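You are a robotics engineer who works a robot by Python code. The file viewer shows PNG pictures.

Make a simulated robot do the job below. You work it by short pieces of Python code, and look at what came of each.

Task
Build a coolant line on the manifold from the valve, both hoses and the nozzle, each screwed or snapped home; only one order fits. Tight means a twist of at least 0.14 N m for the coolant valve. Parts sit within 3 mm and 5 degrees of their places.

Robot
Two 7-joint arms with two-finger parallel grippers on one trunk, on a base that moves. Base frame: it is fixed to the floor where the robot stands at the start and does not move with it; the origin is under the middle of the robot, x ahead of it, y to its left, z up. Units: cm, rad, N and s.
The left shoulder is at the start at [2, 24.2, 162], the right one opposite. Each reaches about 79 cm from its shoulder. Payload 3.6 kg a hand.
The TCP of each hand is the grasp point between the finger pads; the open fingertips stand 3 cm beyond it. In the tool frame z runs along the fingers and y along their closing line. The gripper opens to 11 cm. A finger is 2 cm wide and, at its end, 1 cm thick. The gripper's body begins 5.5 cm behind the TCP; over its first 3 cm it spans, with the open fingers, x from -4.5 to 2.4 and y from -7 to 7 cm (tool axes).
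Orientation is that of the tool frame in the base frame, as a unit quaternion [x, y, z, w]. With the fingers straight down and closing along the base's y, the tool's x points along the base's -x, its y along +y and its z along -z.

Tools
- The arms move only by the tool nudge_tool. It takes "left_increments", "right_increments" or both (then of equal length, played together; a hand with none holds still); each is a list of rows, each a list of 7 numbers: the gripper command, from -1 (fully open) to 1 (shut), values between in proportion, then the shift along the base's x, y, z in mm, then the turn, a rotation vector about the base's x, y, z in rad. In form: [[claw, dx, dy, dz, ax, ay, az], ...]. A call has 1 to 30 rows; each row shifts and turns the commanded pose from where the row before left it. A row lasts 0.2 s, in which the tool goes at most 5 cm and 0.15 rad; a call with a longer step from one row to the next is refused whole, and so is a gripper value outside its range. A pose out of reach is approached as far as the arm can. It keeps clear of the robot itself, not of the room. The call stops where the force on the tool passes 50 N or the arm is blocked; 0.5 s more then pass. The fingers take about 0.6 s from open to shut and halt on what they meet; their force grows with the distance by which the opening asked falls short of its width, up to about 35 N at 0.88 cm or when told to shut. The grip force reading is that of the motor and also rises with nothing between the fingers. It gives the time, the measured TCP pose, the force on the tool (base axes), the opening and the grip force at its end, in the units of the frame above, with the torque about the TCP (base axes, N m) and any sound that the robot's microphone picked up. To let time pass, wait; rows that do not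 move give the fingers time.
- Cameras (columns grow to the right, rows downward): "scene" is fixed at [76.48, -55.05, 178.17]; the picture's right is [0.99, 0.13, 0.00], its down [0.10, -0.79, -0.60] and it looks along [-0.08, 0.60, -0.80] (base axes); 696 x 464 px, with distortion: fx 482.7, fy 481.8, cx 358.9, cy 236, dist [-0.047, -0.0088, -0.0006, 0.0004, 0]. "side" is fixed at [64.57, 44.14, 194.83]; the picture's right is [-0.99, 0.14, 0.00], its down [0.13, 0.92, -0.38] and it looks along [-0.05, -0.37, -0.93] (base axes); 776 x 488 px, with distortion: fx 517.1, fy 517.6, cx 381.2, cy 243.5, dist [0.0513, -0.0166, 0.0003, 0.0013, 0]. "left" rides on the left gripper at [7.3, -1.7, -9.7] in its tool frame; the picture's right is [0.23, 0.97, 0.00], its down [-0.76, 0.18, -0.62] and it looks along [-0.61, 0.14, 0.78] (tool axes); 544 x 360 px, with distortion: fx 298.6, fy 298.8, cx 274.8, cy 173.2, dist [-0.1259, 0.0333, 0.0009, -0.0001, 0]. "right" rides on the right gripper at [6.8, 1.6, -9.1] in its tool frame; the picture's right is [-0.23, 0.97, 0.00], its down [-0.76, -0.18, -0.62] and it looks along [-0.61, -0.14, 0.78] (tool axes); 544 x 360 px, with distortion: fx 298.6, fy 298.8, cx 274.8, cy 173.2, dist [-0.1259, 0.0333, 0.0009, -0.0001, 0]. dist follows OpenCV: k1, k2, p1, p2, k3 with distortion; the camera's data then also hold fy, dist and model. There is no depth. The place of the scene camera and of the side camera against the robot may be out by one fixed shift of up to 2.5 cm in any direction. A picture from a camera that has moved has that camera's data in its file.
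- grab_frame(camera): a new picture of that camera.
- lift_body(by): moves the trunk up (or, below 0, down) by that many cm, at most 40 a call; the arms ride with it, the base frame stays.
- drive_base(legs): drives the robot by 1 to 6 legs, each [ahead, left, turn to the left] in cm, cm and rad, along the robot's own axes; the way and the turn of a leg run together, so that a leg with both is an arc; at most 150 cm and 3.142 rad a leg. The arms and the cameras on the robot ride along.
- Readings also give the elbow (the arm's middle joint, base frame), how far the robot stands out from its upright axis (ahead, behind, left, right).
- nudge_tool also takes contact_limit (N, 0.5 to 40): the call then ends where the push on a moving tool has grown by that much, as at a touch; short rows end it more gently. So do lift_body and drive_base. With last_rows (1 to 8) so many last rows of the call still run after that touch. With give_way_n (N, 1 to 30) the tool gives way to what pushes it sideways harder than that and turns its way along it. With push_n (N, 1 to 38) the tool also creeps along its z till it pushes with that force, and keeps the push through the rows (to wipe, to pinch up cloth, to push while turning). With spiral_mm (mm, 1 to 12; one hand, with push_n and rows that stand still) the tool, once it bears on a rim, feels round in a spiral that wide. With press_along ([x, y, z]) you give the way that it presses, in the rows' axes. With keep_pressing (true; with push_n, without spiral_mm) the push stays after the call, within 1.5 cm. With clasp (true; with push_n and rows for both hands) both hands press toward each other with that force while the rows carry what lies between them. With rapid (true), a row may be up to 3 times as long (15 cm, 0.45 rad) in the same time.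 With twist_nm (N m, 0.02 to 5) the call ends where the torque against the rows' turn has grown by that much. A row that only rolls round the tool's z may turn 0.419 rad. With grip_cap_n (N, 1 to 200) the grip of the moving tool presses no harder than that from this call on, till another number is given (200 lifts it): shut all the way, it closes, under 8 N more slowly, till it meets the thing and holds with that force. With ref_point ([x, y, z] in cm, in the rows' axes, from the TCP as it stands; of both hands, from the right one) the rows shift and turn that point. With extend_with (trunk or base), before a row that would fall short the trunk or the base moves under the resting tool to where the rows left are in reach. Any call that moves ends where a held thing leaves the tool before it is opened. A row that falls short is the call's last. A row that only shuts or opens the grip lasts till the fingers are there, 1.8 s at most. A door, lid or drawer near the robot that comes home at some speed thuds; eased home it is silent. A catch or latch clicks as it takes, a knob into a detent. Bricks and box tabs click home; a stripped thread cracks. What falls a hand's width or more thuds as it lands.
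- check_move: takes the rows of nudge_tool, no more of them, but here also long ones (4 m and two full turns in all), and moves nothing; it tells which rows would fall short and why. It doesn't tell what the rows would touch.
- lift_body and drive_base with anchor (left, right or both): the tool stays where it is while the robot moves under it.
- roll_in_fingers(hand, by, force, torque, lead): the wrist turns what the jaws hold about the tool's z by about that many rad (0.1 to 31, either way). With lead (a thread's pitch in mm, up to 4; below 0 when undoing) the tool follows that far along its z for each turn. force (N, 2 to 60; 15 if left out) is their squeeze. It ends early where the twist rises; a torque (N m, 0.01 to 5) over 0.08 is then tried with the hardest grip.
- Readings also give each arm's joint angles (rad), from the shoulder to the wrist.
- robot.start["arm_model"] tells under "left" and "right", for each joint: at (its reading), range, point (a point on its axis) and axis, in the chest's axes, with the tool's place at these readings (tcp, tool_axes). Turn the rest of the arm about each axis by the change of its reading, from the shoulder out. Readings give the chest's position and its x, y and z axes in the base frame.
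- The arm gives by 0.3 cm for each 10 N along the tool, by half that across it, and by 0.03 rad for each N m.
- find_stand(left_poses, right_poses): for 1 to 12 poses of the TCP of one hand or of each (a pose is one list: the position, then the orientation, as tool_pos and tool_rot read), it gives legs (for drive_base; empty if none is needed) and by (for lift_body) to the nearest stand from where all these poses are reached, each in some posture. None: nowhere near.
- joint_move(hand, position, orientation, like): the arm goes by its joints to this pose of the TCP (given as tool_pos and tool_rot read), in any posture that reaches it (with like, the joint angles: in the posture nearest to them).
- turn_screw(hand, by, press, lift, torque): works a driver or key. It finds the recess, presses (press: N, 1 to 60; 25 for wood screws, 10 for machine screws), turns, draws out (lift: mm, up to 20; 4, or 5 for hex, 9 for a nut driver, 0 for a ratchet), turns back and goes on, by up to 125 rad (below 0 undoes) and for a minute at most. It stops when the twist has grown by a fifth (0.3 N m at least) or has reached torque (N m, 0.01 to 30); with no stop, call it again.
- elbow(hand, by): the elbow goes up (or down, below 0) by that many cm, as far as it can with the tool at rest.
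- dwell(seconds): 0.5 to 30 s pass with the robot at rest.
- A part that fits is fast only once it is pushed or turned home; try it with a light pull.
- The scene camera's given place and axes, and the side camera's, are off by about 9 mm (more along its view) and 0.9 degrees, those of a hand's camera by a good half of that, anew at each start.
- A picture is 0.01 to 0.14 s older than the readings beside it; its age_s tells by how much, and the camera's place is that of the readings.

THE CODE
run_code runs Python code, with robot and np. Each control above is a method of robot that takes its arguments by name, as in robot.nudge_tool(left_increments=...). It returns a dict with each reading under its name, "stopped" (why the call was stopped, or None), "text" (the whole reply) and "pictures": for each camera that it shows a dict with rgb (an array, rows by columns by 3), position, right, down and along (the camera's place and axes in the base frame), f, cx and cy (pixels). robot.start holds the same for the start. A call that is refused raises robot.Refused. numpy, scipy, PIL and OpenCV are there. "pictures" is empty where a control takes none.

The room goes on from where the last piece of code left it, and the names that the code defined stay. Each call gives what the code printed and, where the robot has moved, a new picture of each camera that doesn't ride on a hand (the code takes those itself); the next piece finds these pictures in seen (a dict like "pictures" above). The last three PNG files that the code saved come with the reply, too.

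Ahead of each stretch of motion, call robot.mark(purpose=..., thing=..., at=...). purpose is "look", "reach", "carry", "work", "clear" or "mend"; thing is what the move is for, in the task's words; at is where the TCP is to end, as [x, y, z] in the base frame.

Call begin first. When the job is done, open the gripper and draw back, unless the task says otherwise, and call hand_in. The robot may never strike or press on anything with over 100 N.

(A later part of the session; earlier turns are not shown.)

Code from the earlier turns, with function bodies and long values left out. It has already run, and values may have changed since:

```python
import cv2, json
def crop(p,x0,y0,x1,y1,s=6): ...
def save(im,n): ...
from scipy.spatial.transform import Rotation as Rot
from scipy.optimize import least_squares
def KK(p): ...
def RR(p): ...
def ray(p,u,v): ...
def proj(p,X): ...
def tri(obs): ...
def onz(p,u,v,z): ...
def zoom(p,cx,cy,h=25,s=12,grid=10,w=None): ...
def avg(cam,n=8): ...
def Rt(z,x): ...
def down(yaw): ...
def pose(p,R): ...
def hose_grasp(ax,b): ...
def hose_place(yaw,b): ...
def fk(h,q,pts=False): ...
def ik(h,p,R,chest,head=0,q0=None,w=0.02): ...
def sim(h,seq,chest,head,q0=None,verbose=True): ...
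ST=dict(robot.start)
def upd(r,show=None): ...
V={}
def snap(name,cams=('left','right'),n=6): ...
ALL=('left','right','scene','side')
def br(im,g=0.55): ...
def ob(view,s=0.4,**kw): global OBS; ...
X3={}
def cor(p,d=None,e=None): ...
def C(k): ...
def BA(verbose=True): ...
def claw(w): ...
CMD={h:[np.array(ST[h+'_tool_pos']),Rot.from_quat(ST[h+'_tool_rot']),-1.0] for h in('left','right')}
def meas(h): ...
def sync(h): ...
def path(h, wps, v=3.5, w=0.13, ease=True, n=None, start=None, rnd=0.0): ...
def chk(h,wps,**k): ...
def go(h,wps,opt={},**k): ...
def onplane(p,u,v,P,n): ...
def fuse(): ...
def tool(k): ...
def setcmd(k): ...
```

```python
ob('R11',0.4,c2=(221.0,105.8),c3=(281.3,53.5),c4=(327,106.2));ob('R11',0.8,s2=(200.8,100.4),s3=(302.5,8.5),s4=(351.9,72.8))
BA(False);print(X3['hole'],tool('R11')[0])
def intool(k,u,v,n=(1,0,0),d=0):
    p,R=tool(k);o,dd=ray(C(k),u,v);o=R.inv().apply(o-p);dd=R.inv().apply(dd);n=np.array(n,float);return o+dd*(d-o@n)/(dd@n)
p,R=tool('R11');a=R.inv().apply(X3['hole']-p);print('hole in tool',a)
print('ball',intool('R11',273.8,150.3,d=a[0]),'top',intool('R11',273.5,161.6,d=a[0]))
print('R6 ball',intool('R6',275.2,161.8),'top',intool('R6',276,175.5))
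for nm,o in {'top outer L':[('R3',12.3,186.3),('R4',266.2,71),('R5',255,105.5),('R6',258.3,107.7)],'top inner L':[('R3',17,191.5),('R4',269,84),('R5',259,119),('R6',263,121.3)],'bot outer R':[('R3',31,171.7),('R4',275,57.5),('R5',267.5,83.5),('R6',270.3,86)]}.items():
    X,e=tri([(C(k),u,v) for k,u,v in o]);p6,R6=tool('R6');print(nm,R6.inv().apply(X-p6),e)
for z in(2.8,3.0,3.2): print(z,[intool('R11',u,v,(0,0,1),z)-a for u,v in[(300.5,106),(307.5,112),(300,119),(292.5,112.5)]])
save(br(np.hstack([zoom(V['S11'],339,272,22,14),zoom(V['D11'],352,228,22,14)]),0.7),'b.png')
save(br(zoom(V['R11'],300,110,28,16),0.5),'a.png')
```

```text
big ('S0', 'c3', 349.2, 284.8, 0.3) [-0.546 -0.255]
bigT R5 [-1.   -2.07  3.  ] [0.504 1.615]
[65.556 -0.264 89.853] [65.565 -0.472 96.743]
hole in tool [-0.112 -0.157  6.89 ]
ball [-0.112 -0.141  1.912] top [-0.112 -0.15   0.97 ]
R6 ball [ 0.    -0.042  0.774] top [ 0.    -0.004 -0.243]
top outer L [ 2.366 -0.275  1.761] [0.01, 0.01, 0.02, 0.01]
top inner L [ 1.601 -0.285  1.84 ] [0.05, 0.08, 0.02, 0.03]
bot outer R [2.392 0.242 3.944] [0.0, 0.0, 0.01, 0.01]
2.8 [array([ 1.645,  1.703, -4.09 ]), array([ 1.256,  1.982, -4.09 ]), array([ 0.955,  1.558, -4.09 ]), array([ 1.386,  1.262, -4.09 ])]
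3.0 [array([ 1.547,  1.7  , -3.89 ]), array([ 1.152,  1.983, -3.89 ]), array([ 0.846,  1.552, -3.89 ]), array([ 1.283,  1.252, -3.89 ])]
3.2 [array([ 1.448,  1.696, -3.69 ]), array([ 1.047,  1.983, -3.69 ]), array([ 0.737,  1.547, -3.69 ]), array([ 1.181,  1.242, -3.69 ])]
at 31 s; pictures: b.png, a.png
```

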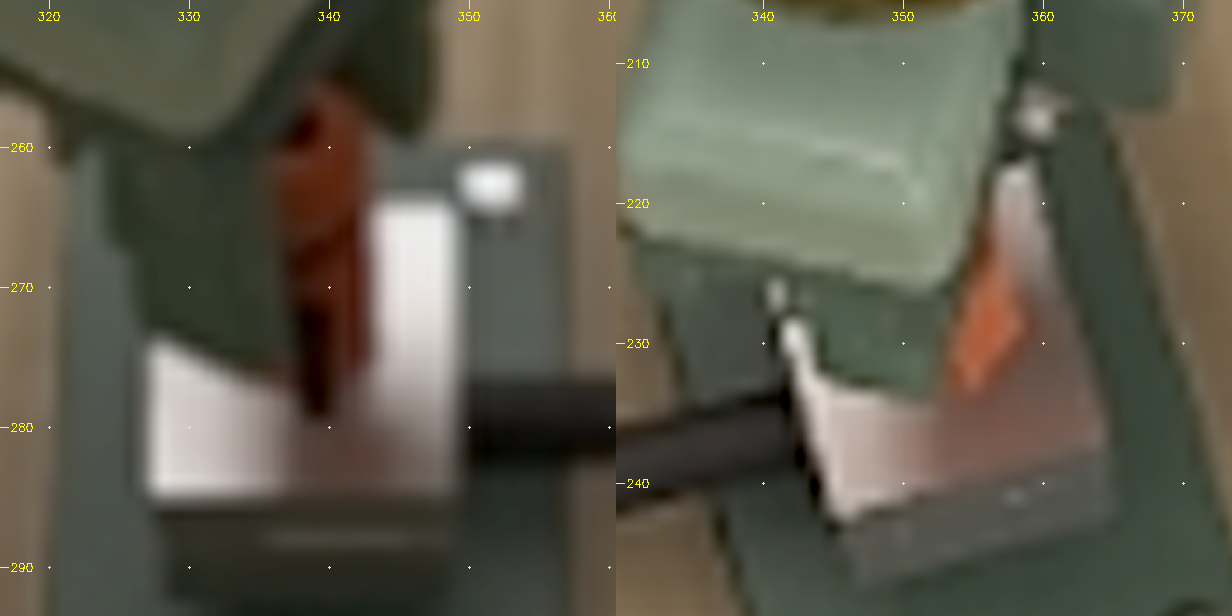

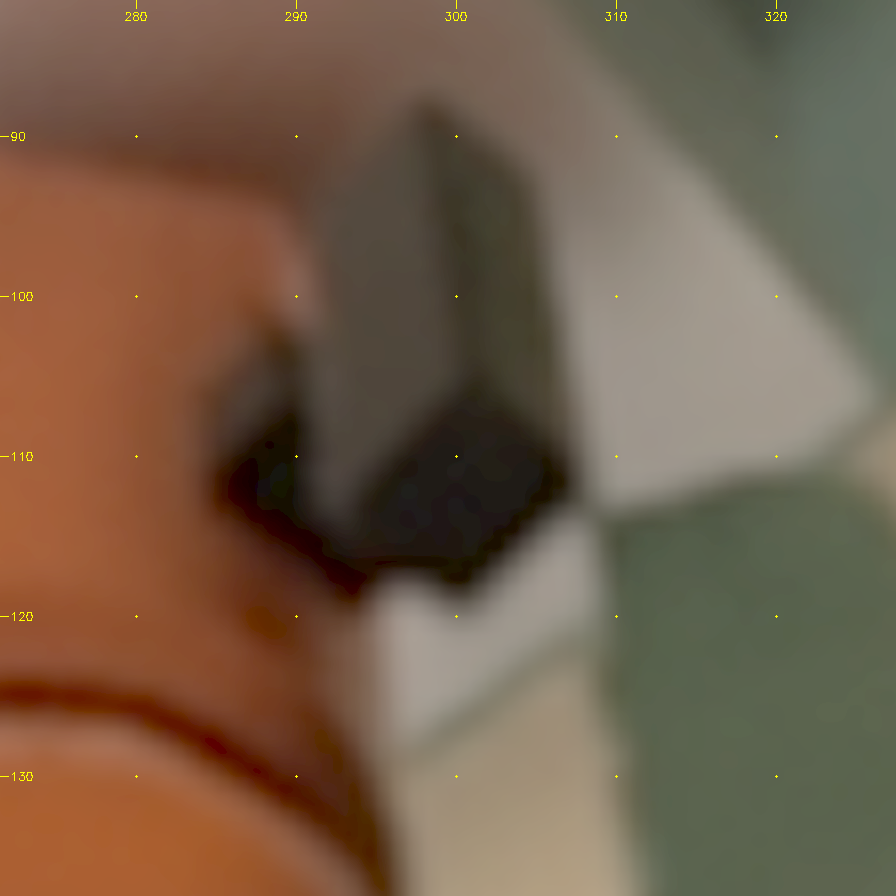

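```python
robot.mark(purpose='mend',thing='coolant valve',at=[65.56,-0.28,97.15])
r=upd(robot.nudge_tool(right_increments=[[claw(3.2),-0.1,1.6,4.5,0,0,0]]),'right')
robot.mark(purpose='work',thing='coolant valve',at=[65.56,-0.28,97.05])
r=upd(robot.roll_in_fingers(hand='right',by=4.7,force=15,torque=0.2,lead=1.4),'right')
snap('12',('right','scene','side'));fuse()
print(tool('R12')[0],proj(C('R12'),[X3[k] for k in('c1','c2','c3','c4','s1','s2','s3','s4')]))
save(br(zoom(V['R12'],275,100,95,6,w=100),0.7),'a.png')
```

```text
time_s: 31.4
right_tool_pos: [65.48, -0.15, 97.17]
right_tool_rot: [0.983, -0.183, 0.002, -0.001]
right_wrist_force: [0.2, 0.2, -0.4]
right_wrist_torque: [-0.02, 0.0, 0.02]
right_width: 3.19
right_grip_force: 0.1
right_joint angles: [0.859, 0.346, -1.342, 1.265, 1.396, -1.587, -1.091]
right_elbow: [53.47, -25.3, 124.62]
right joints allow a turn about the tool's z of: [4.189, -1.92]
robot x, y, heading: [19.84, -2.02, 0.293]
chest position: [20.26, -1.72, 144.37]
time_s: 43.1
right_tool_pos: [65.5, -0.2, 97.13]
right_tool_rot: [-0.577, 0.817, -0.002, 0.002]
right_wrist_force: [-0.7, 0.4, 0.1]
right_mean force: [0.47, 0.17, -0.36]
right_wrist_torque: [0.02, -0.02, -0.01]
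right_width: 3.57
right_grip_force: 0.0
right_joint angles: [0.764, 0.312, -1.176, 1.26, 1.321, -1.691, 0.428]
right_elbow: [52.1, -24.87, 122.72]
robot x, y, heading: [19.84, -2.02, 0.293]
chest position: [20.27, -1.71, 144.37]
fingers rolled: 4.695
strokes: 3
[65.445 -0.181 97.147] [[325.319 108.645]
 [273.063 144.823]
 [222.073  93.683]
 [275.559  47.666]
 [342.844 106.818]
 [285.681 145.841]
 [199.705  57.588]
 [259.718   0.885]]
at 43 s; pictures: scene, side, a.png
```

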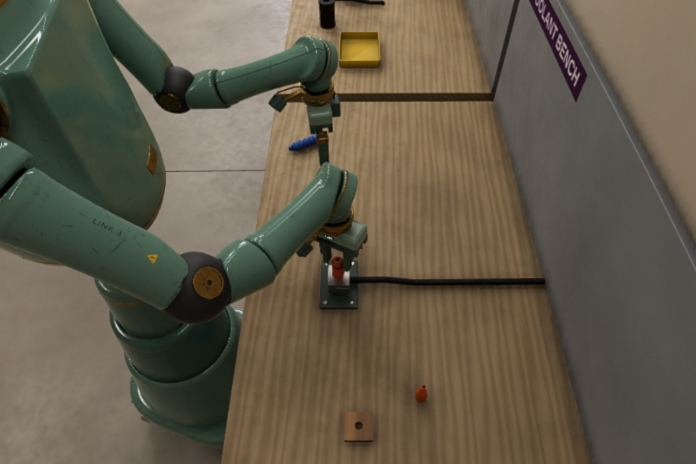

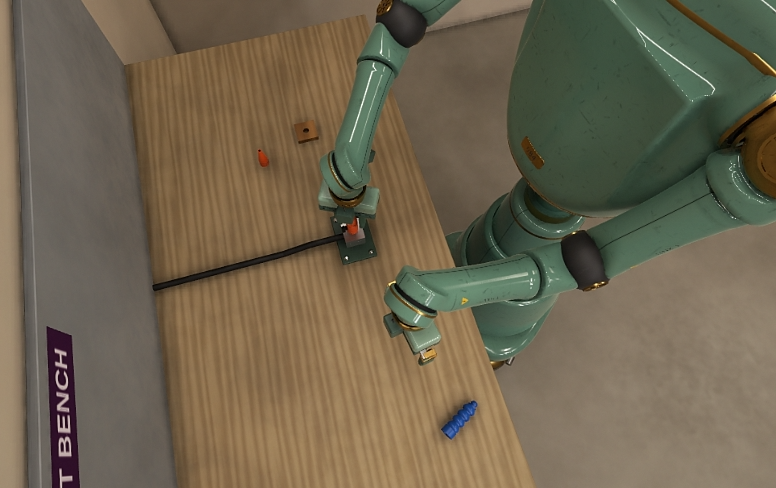

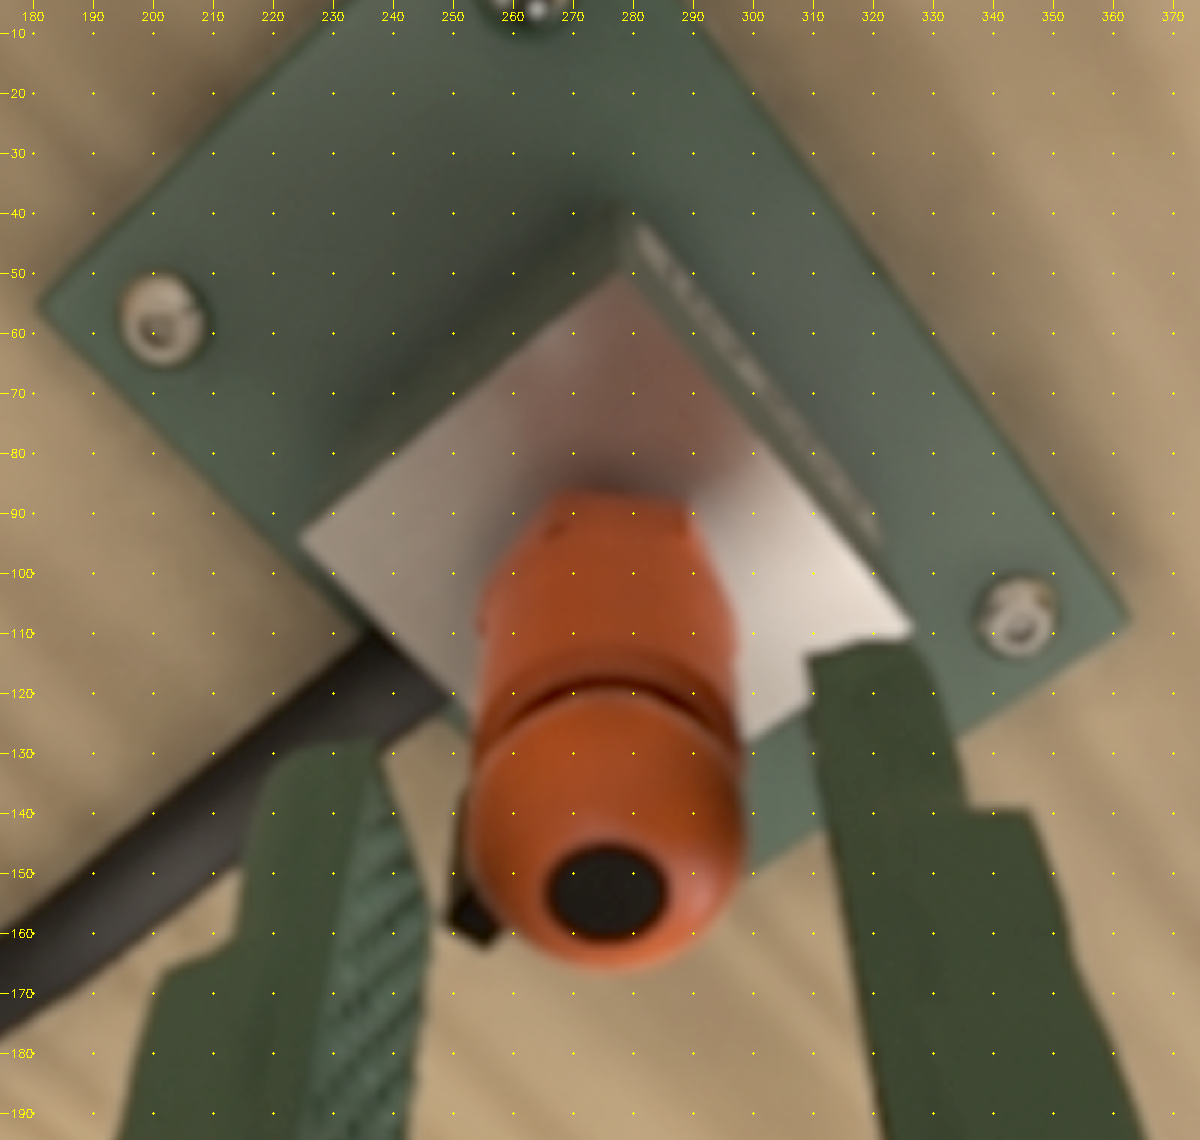

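```python
ob('R12',0.4,c3=(223.7,94.5),c4=(278.2,49.2),c1=(327,109.8));ob('R12',0.8,s3=(201.8,57.7),s1=(344,107))
BA(False);p,R=tool('R12');a=R.inv().apply(X3['hole']-p);print('hole in tool',a,'top',intool('R12',275.6,153.2,d=a[0]),X3['hole'])
robot.mark(purpose='work',thing='coolant valve',at=[65.55,-0.26,96.9])
c=claw(3.55)
r=upd(robot.nudge_tool(right_increments=[[c,0.4,-0.5,-0.8,0,0,0.14]]+[[c,0,0,0,0,0,0.36]]*4))
r=upd(robot.roll_in_fingers(hand='right',by=14,force=15,torque=0.2,lead=1.4),'right')
snap('13',('right','scene','side'));fuse()
print(tool('R13')[0],proj(C('R13'),[X3[k] for k in('c1','c2','c3','c4','s1','s2','s3','s4')]))
save(br(zoom(V['R13'],275,100,95,6,w=100),0.7),'a.png')
```

```text
bigT R5 [-1.   -2.07  3.  ] [0.545 1.626]
hole in tool [-0.041 -0.008  7.285] top [-0.041 -0.035  1.526] [65.545 -0.247 89.853]
time_s: 77.6
right_tool_pos: [65.63, -0.24, 96.83]
right_tool_rot: [-0.633, 0.774, 0.006, 0.0]
right_wrist_force: [-0.1, -0.4, 0.1]
right_mean force: [0.13, -0.06, -0.5]
right_wrist_torque: [0.02, -0.03, 0.02]
right_width: 3.58
right_grip_force: 0.0
right_joint angles: [0.67, 0.269, -1.004, 1.248, 1.239, -1.766, 0.23]
right_elbow: [50.05, -24.42, 121.21]
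robot x, y, heading: [19.84, -2.02, 0.293]
chest position: [20.25, -1.71, 144.37]
fingers rolled: 13.998
strokes: 6
[65.607 -0.22  96.86 ] [[324.988 115.744]
 [267.58  145.611]
 [223.498  87.856]
 [285.587  48.828]
 [338.763 115.079]
 [276.896 147.443]
 [202.382  47.211]
 [272.623  -1.25 ]]
at 78 s; pictures: scene, side, a.png
```

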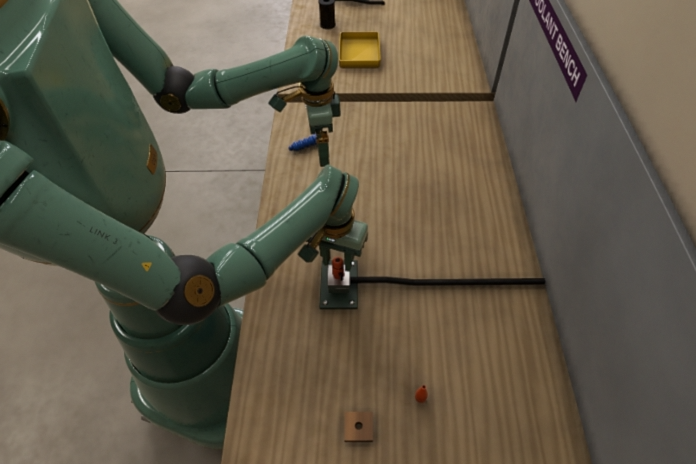

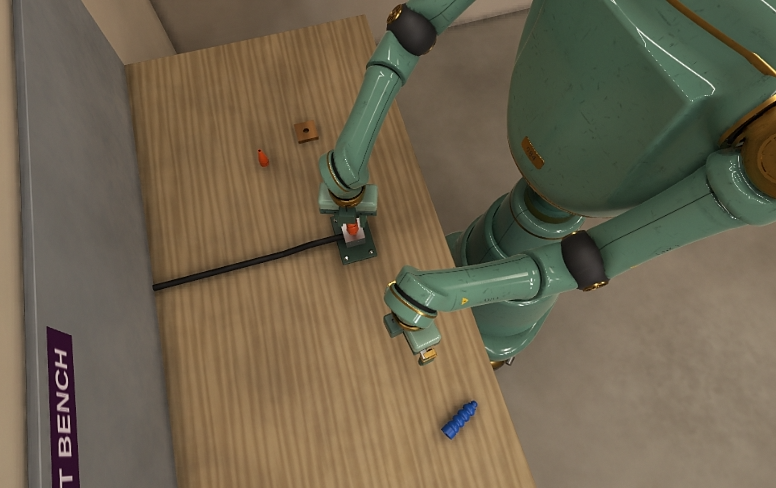

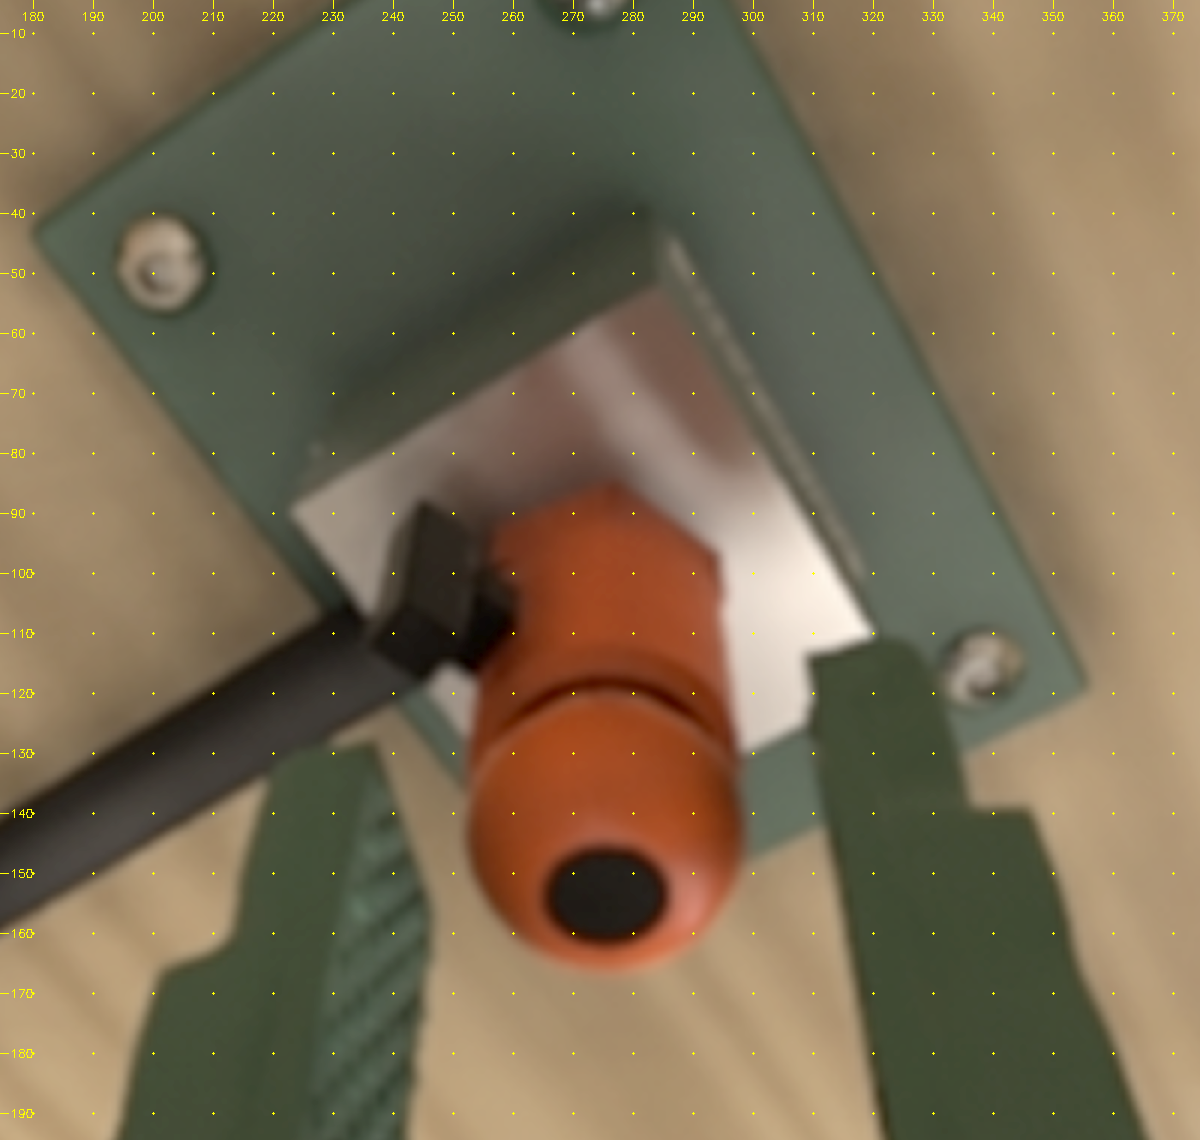

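```python
ob('R13',0.4,c3=(222.4,89.6),c4=(284,51.5));ob('R13',0.8,s3=(201.6,48.5),s1=(338,115.5))
BA(False);p,R=tool('R13');a=R.inv().apply(X3['hole']-p);print('hole in tool',a,'top',intool('R13',275.4,153.7,d=a[0]),'hex',intool('R13',277,84.3,d=a[0]+1.3),X3['hole'])
robot.mark(purpose='work',thing='coolant valve',at=[65.55,-0.26,96.75])
r=upd(robot.roll_in_fingers(hand='right',by=9,force=15,torque=0.2,lead=1.4),'right')
snap('14',('right','scene','side'));fuse()
print(tool('R14')[0],proj(C('R14'),[X3[k] for k in('c1','c2','c3','c4','s1','s2','s3','s4')]))
save(br(zoom(V['R14'],275,100,95,6,w=100),0.7),'a.png')
```

```text
big ('S0', 'c3', 349.2, 284.8, 0.3) [-0.55 -0.25]
bigT R5 [-1.   -2.07  3.  ] [0.545 1.652]
hole in tool [ 0.009 -0.091  6.978] top [ 0.009 -0.033  1.415] hex [1.309 0.353 6.738] [65.56  -0.239 89.868]
time_s: 99.5
right_tool_pos: [65.76, -0.19, 96.8]
right_tool_rot: [-0.318, 0.948, 0.007, -0.001]
right_wrist_force: [-0.4, -0.7, -0.1]
right_mean force: [-0.23, -0.22, 0.09]
right_wrist_torque: [-0.02, -0.02, -0.06]
right_width: 3.62
right_grip_force: 0.1
right_joint angles: [0.59, 0.206, -0.834, 1.243, 1.141, -1.848, 0.899]
right_elbow: [48.21, -23.19, 119.55]
robot x, y, heading: [19.84, -2.02, 0.293]
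chest position: [20.25, -1.71, 144.37]
fingers rolled: 4.869
strokes: 5
stopped: the twist at the wrist rose to the torque asked for
[65.669 -0.147 96.768] [[324.495  81.054]
 [299.72  140.55 ]
 [227.359 122.267]
 [243.006  57.267]
 [350.634  65.739]
 [321.134 132.604]
 [200.716 100.88 ]
 [214.404  24.736]]
at 99 s; pictures: scene, side, a.png
```

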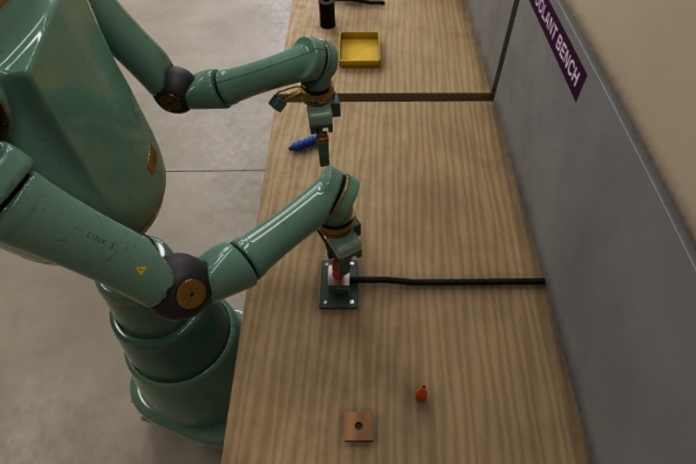

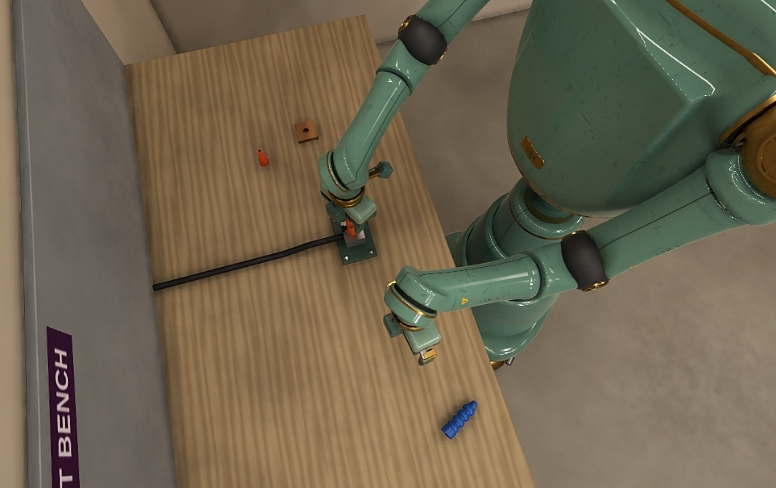

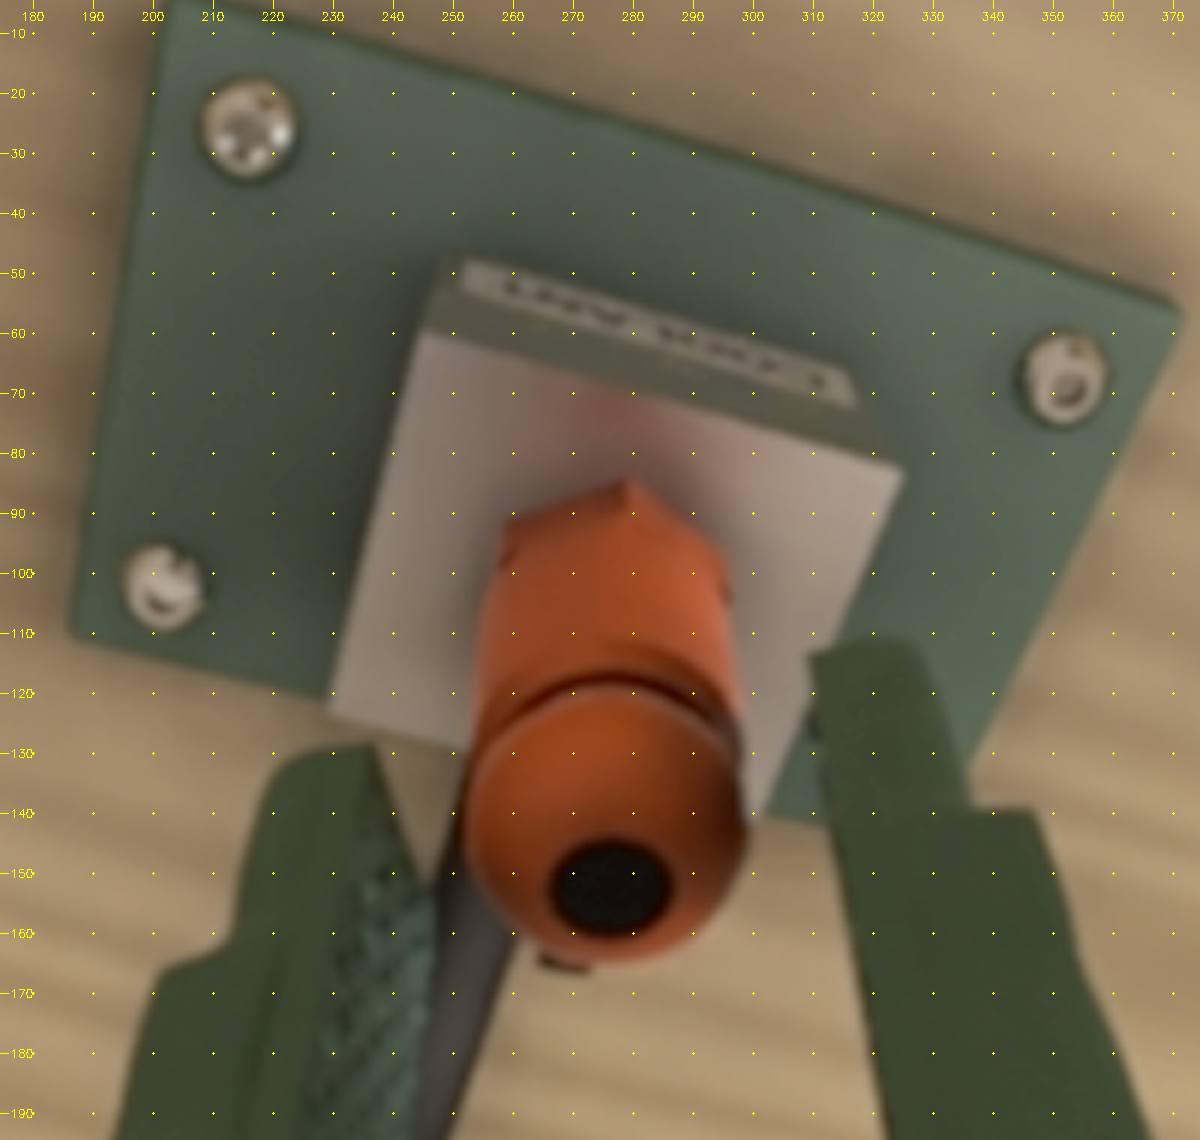

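```python
ob('R14',0.4,c3=(228.7,123.6),c4=(244.5,59.4),c1=(325.7,82.8),vtop=(276.3,152.4));ob('R14',0.8,s3=(201.8,102.3),s1=(351.7,67.5),s4=(216,26))
BA(False);p,R=tool('R14');a=R.inv().apply(X3['hole']-p);vt=p+R.apply(intool('R14',276.3,152.4,d=a[0]));print('valve top',vt,X3['hole'])
for k in('Aball','Asock','Bball','Bsock','noz'):print(k,X3[k])
def size(k,X,a,b_):
    p=C(k);o,d1=ray(p,*a);_,d2=ray(p,*b_);return np.linalg.norm(d1-d2)*np.linalg.norm(X-o)
print('A sock',size('L0',X3['Asock'],(256.5,72),(255.3,93)),size('D0',X3['Asock'],(402.3,296.8),(416.8,292.8)),'ball',size('L0',X3['Aball'],(311,82),(310.3,93.8)),size('D0',X3['Aball'],(417.4,334),(425.8,332)))
print('B sock',size('L3',X3['Bsock'],(436.3,95),(465,97)),size('D0',X3['Bsock'],(440.6,429),(451,439.2)),'ball',size('L3',X3['Bball'],(462.3,13),(479.6,14)))
def unit(v): v=np.array(v,float);return v/np.linalg.norm(v)
axA=unit((X3['Aball']-X3['Asock'])*[1,1,0]);axB=unit((X3['Bball']-X3['Bsock'])*[1,1,0])
b=np.radians(25);UP=np.array([0,0,1.]);hx,hy,hz=X3['hole']
RA=hose_grasp(axA,b);RB=hose_grasp(axB,b);RP=hose_place(-0.7,b);Z=lambda R:R.apply([0,0,1])
gA=X3['Asock']+2.1*axA-2.1*Z(RA);gB=X3['Bsock']+2.0*axB-2.3*Z(RB)
pA=np.array([hx,hy,95.3])-2.1*Z(RP);pB=pA+7.8*UP
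d=6*UP
chk('left',[(gA-5*Z(RA)+d,RA,None),(gA+d,None,None),(gA+d+6*UP,None,None),(pA+4*UP+d,RP,None),(pA+d,None,None)],v=6,w=0.25,ease=False)
RBm=down(-1.4)
chk('left',[(pA+d,RP,None),(pA+d-6*Z(RP),None,None),(gB+d-6*Z(RB),RB,None),(gB+d,None,None),(gB+d+6*UP,None,None),(pB+4*UP+d,RP,None),(pB+d,None,None)],v=7,w=0.3,ease=False)
bn=np.radians(50);RN=hose_place(0.05,bn);gN=np.array([*X3['noz'][:2],87.3])-2.3*Z(RN);RNP=hose_place(0.7,bn);pN=np.array([hx,hy,109.8])-2.3*Z(RNP)
sync('right');CMD['right'][2]=claw(3.6)
chk('right',[(CMD['right'][0]+4*UP,None,None),(gN+d-6*Z(RN),RN,None),(gN+d,None,None),(gN+d+5*UP,None,None),(pN+d+4*UP,RNP,None),(pN+d,None,None)],v=6,w=0.3,ease=False);
```

```text
big ('S0', 'c3', 349.2, 284.8, 0.3) [-0.566 -0.259]
bigT R5 [-1.   -2.07  3.  ] [0.581 1.679]
valve top [65.563 -0.231 95.285] [65.57  -0.229 89.886]
Aball [54.203 23.901 87.612]
Asock [55.363 15.442 87.596]
Bball [46.769 39.078 87.282]
Bsock [53.067 43.686 87.148]
noz [ 84.39  -22.423  91.275]
A sock 3.1563136608126494 3.201806981913472 ball 1.7966454722378493 1.7839806174569406
B sock 2.6730891418607805 2.6231948839115136 ball 1.356886762470721
19 rows: every row is in reach
23 rows: every row is in reach
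14 rows: every row is in reach
at 99 s; pictures: scene, side
```

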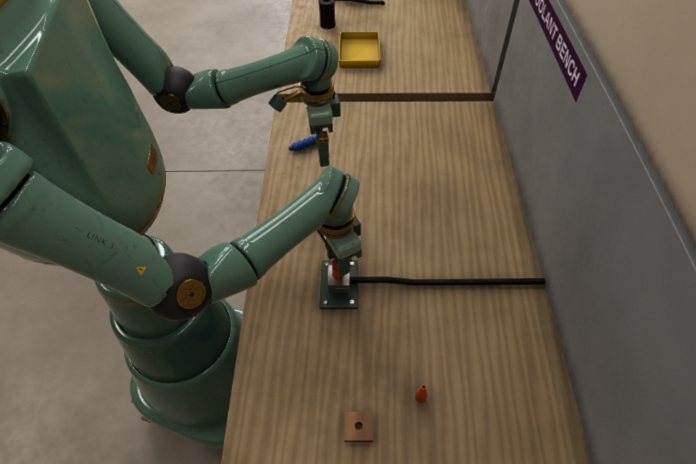

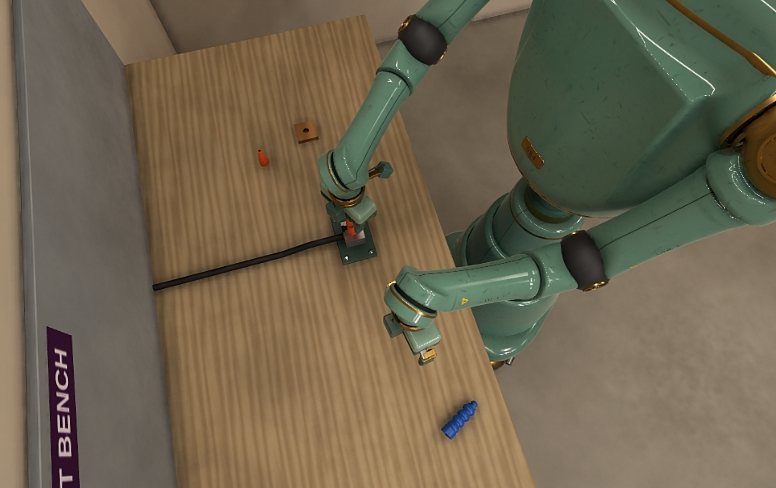

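```python
def fam(h,p,R,chest,q0):
    Rc=Rot.from_rotvec([0,0,.293]);pl=Rc.inv().apply(np.array(p)-chest);Rl=(Rc.inv()*R).as_matrix();q=np.array(q0,float)
    for j2 in(-0.15,0,0.15,0.3,0.5):
        def f(q):
            T,A=fk(h,q); return np.r_[(T-pl),20*cv2.Rodrigues(A@Rl.T)[0].ravel(),5*(q[1]-j2)]
        r=least_squares(f,q);q=r.x;print(h,q.round(2),round(r.cost,3),(Rc.apply(fk(h,q,True)[2][3])+chest).round(1))
ch=np.array([20.2,-1.75,138.3])
fam('left',gA,RA,ch,[0.3,-.1,0,1.4,.9,-2.2,2.2]);fam('left',pA,RP,ch,[0.28,0.04,-1.12,1.58,-0.06,-0.87,0.88])
fam('left',ST['left_tool_pos'],meas('left')[1],ch+d,ST['left_joint angles'])
preN=gN+d-8*Z(RN);print(preN)
robot.mark(purpose='clear',thing='coolant valve',at=list(preN))
c0=CMD['right'][0]
go('right',[(c0+3.8*UP,None,claw(4.5)),(c0+[3,-5,6],None,None),(preN,RN,claw(5))],v=3.2,w=0.12,rnd=0.4)
snap('15',ALL);fuse()
save(cv2.resize(V['R15']['rgb'],None,fx=2,fy=2,interpolation=cv2.INTER_CUBIC),'a.png')
save(br(np.hstack([zoom(V['S15'],339,268,24,14),zoom(V['D15'],352,224,24,14)]),0.7),'b.png')
```

```text
left [ 0.22 -0.15 -0.03  1.37  0.96 -2.    2.16] 0.0 [ 25.7  20.2 108.9]
left [ 0.24  0.   -0.23  1.37  1.11 -1.91  2.26] 0.0 [ 25.1  24.3 108.7]
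left [ 0.29  0.15 -0.44  1.37  1.23 -1.78  2.34] 0.0 [ 25.1  28.6 109.4]
left [ 0.39  0.3  -0.7   1.37  1.36 -1.6   2.4 ] 0.0 [ 26.   33.  111.1]
left [ 0.74  0.5  -1.34  1.37  1.59 -1.15  2.45] 0.0 [ 30.6  39.6 117.6]
left [ 0.12 -0.15 -0.48  1.35  0.95 -0.72 -0.77] 0.0 [ 22.9  18.1 108.2]
left [ 0.22 -0.   -0.71  1.35  0.91 -0.57 -0.54] 0.0 [ 24.4  22.8 108.4]
left [ 0.4   0.15 -1.03  1.35  0.69 -0.38 -0.1 ] 0.0 [ 27.5  28.  110.2]
left [ 0.75  0.25 -1.57  1.35 -0.24 -0.3   1.28] 0.039 [ 33.8  32.6 115.6]
left [ 0.75  0.25 -1.57  1.36 -0.23 -0.3   1.28] 0.798 [ 33.8  32.7 115.6]
left [ 0.39 -0.15 -0.1   1.49  0.83 -2.43  1.05] 0.0 [ 30.3  21.4 116.9]
left [ 0.42 -0.   -0.28  1.49  1.05 -2.43  1.22] 0.0 [ 29.9  25.6 116.9]
left [ 0.48  0.15 -0.47  1.49  1.22 -2.36  1.35] 0.0 [ 30.   29.9 117.9]
left [ 0.58  0.3  -0.7   1.49  1.37 -2.21  1.43] 0.0 [ 30.6  34.4 120.1]
left [ 0.89  0.5  -1.23  1.49  1.56 -1.81  1.48] 0.0 [ 33.4  40.6 127. ]
[ 77.778 -22.754 101.19 ]
time_s: 102.5
right_tool_pos: [77.8, -22.7, 101.17]
right_tool_rot: [-0.026, 0.939, 0.008, 0.342]
right_wrist_force: [-0.5, -1.3, -0.5]
right_wrist_torque: [-0.02, 0.02, 0.0]
right_width: 4.91
right_grip_force: 0.0
right_joint angles: [0.227, 0.67, -0.473, 1.588, 0.518, -1.121, 1.094]
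right_elbow: [42.39, -39.77, 120.43]
right joints allow a turn about the tool's z of: [2.618, -5.411]
robot x, y, heading: [19.84, -2.02, 0.293]
chest position: [20.27, -1.73, 144.37]
cmd [ 77.778 -22.754 101.19 ] err [ 0.022  0.054 -0.02 ] [-0.003 -0.001  0.004]
at 102 s; pictures: scene, side, a.png, b.png
```

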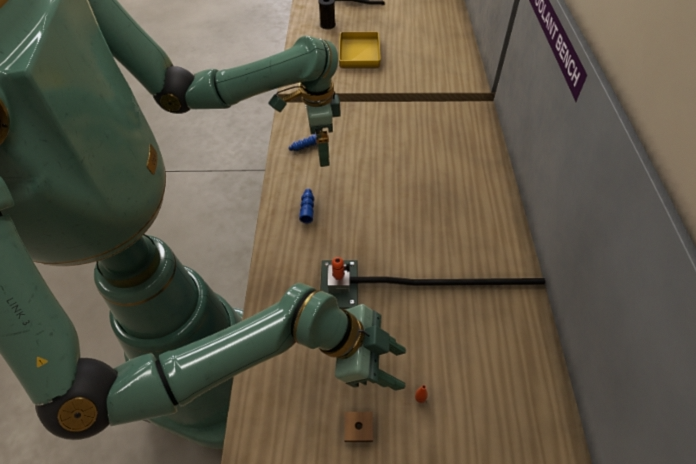

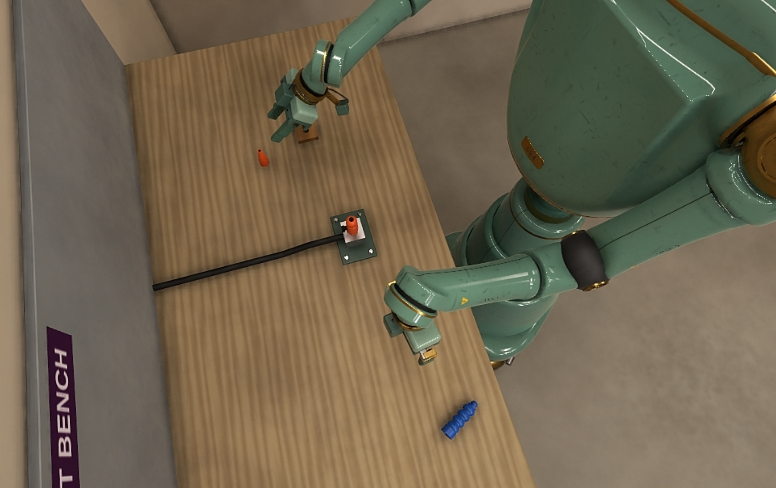

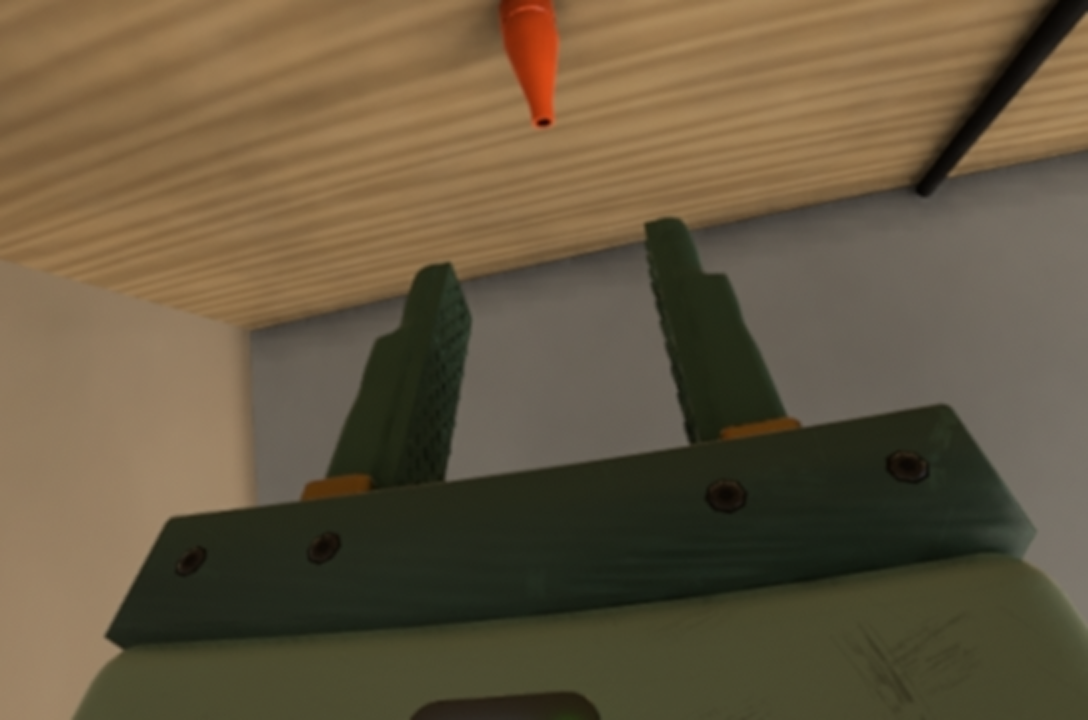

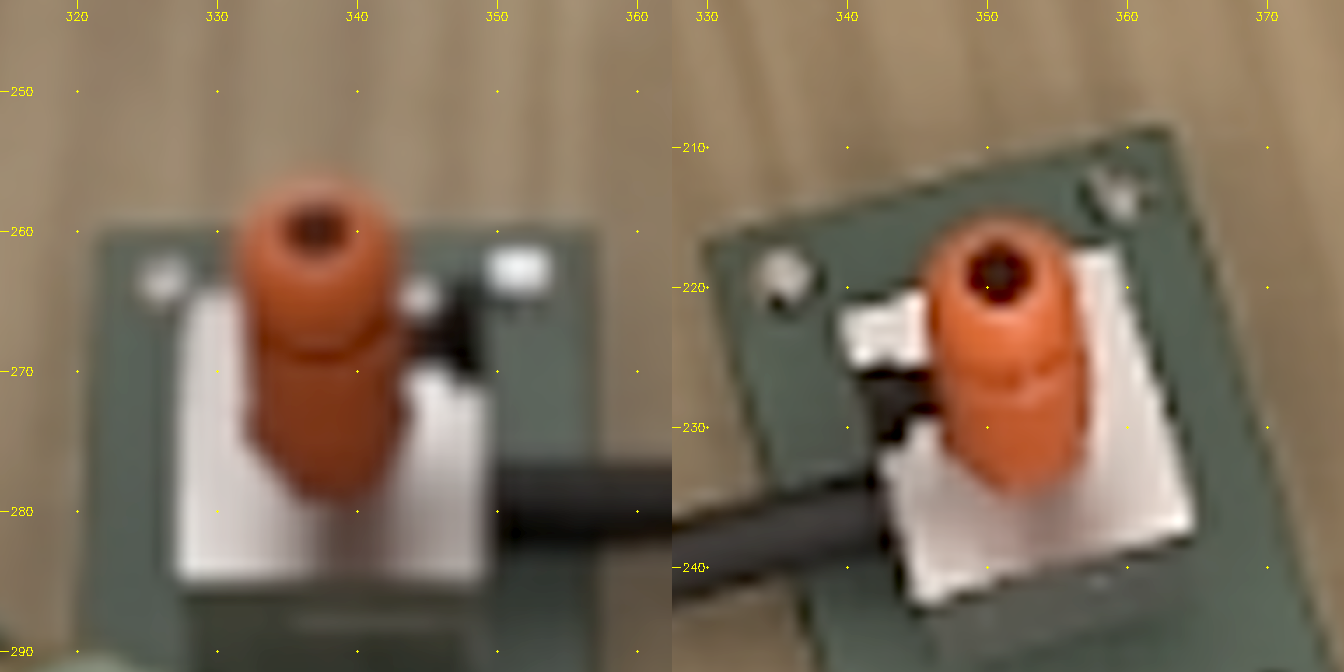

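```python
ob('S15',0.3,vtop=(337.1,259.9));ob('D15',0.3,vtop=(350.8,219.1));ob('R15',0.4,noz=(271.6,60.6));BA(False);print(X3['vtop'],X3['noz'])
def fam3(h,p,R,chest,q0):
    Rc=Rot.from_rotvec([0,0,.293]);pl=Rc.inv().apply(np.array(p)-chest);Rl=(Rc.inv()*R).as_matrix();q=np.array(q0,float)
    for j3 in(-0.8,-1.1,-1.4,-1.7):
        def f(q):
            T,A=fk(h,q); return np.r_[(T-pl),20*cv2.Rodrigues(A@Rl.T)[0].ravel(),5*(q[2]-j3)]
        r=least_squares(f,q);q=r.x;print(h,q.round(2),round(r.cost,3),(Rc.apply(fk(h,q,True)[2][3])+chest).round(1))
for yw in(-0.1,-0.3,-1.3):
    R_=hose_place(yw,b)
    for z in(95.3,103.1):
        print(yw,z);fam3('left',np.array([hx,hy,z])-2.1*Z(R_),R_,ch,[0.28,0.04,-1.12,1.58,-0.06,-0.87,0.88])
```

```text
big ('S0', 'c3', 349.2, 284.8, 0.3) [-0.563 -0.238]
bigT R5 [-1.   -2.07  3.  ] [0.578 1.663]
[65.525 -0.249 95.358] [ 84.392 -22.418  91.372]
-0.1 95.3
left [ 0.09 -0.18 -0.8   1.34 -0.65 -0.66  1.04] 0.0 [ 21.8  16.1 108.3]
left [ 0.28 -0.04 -1.1   1.34 -0.52 -0.87  1.39] 0.0 [ 25.7  21.2 108.9]
left [ 0.49  0.03 -1.4   1.34 -0.35 -1.06  1.7 ] 0.0 [ 30.2  24.6 111. ]
left [ 0.71  0.04 -1.7   1.34 -0.16 -1.21  1.99] 0.0 [ 34.9  26.1 114.4]
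-0.1 103.1
left [ 0.08 -0.19 -0.8   1.61 -0.37 -0.9   0.82] 0.0 [ 21.5  15.7 108.3]
left [ 0.33 -0.   -1.1   1.61 -0.25 -1.12  1.25] 0.0 [ 26.7  22.6 109.2]
left [ 0.59  0.08 -1.4   1.61 -0.08 -1.3   1.62] 0.0 [ 32.3  26.9 112.6]
left [ 0.86  0.09 -1.7   1.61  0.11 -1.43  1.95] 0.0 [ 37.6  28.6 117.6]
-0.3 95.3
left [ 0.13 -0.08 -0.8   1.4  -0.27 -0.53  0.62] 0.0 [ 22.2  19.3 107.9]
left [ 0.32  0.06 -1.1   1.4  -0.35 -0.66  1.13] 0.0 [ 26.   24.4 109. ]
left [ 0.53  0.13 -1.4   1.4  -0.33 -0.81  1.51] 0.0 [ 30.3  27.7 111.6]
left [ 0.74  0.13 -1.7   1.4  -0.25 -0.94  1.84] 0.0 [ 34.8  29.2 115.1]
-0.3 103.1
left [ 0.14 -0.07 -0.8   1.66 -0.04 -0.83  0.55] 0.0 [ 22.4  19.5 107.9]
left [ 0.38  0.1  -1.1   1.66 -0.07 -0.94  1.03] 0.0 [ 27.2  26.1 109.7]
left [ 0.63  0.18 -1.4   1.66 -0.03 -1.05  1.42] 0.0 [ 32.3  30.2 113.5]
left [ 0.89  0.19 -1.7   1.66  0.03 -1.14  1.78] 0.0 [ 37.2  31.8 118.4]
-1.3 95.3
left [ 0.59 -0.   -0.8   0.87 -1.82  1.11  1.28] 0.0 [ 34.   25.4 113.6]
left [ 0.7   0.07 -1.1   0.87 -1.45  0.95  1.29] 0.0 [ 35.4  27.8 115.2]
left [ 0.82  0.11 -1.4   0.87 -1.05  0.81  1.23] 0.0 [ 37.2  29.3 117.3]
left [ 0.95  0.12 -1.7   0.87 -0.6   0.71  1.08] 0.0 [ 39.   29.9 119.7]
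-1.3 103.1
left [ 0.6   0.09 -0.8   1.22  1.81 -1.16 -0.9 ] 0.0 [ 33.4  28.2 113.7]
left [ 0.75  0.2  -1.1   1.22  2.01 -0.92 -0.98] 0.0 [ 35.3  31.7 116.4]
left [ 0.92  0.25 -1.4   1.22  2.28 -0.72 -1.14] 0.0 [ 37.4  33.9 119.9]
left [ 1.09  0.25 -1.7   1.22  2.69 -0.56 -1.42] 0.0 [ 39.7  34.7 123.7]
at 102 s; pictures: none, as the robot has not moved
```

```python
b=np.radians(28);RA=hose_grasp(axA,b);gA=X3['Asock']+2.1*axA-2.1*Z(RA);preA=gA-5*Z(RA);print(preA)
robot.mark(purpose='reach',thing='hose (wide)',at=list(preA))
r=upd(robot.lift_body(by=-6));print(r['stopped'],ST['chest position'],ST['right_tool_pos'],[l for l in r['text'].split('\n') if 'lean' in l or 'reach' in l])
snap('16',('left','right'))
r=upd(robot.elbow(hand='left',by=3),'left')
sync('left');sync('right')
wps=[(preA,RA,claw(5.5))]
if 'every row' in chk('left',wps,w=0.14)['text']:
    go('left',wps,w=0.14)
    snap('17',ALL);fuse()
    save(cv2.resize(np.vstack([V['L17']['rgb'],V['R16']['rgb']]),None,fx=2,fy=2,interpolation=cv2.INTER_CUBIC),'a.png')
    save(br(zoom(V['L17'],272,135,85,6,w=80),0.7),'b.png')
```

```text
[54.628 20.829 93.855]
None [20.73, -1.62, 138.23] [77.74, -22.83, 95.22] []
time_s: 105.0
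left_tool_pos: [58.07, 25.88, 98.26]
left_tool_rot: [-0.146, 0.989, 0.001, -0.001]
left_wrist_force: [-0.2, -0.3, -0.2]
left_wrist_torque: [0.0, 0.01, 0.03]
left_width: 10.99
left_grip_force: 0.0
left_joint angles: [0.557, 0.267, -0.634, 1.52, 1.337, -2.267, 1.428]
left_elbow: [30.52, 33.5, 113.22]
robot x, y, heading: [19.84, -2.02, 0.293]
chest position: [20.75, -1.64, 138.28]
13 rows: every row is in reach
time_s: 107.9
left_tool_pos: [54.67, 21.06, 94.08]
left_tool_rot: [0.731, -0.637, 0.185, 0.157]
left_wrist_force: [-0.6, 1.2, 0.3]
left_wrist_torque: [-0.02, 0.0, 0.05]
left_width: 5.69
left_grip_force: 0.0
left_joint angles: [0.293, 0.188, -0.33, 1.529, 1.398, -1.983, 2.433]
left_elbow: [24.58, 29.84, 109.19]
left joints allow a turn about the tool's z of: [5.411, -0.524]
robot x, y, heading: [19.84, -2.02, 0.293]
chest position: [20.76, -1.62, 138.21]
cmd [54.628 20.829 93.855] err [0.042 0.231 0.225] [-0.001 -0.006  0.003]
at 108 s; pictures: scene, side, a.png, b.png
```

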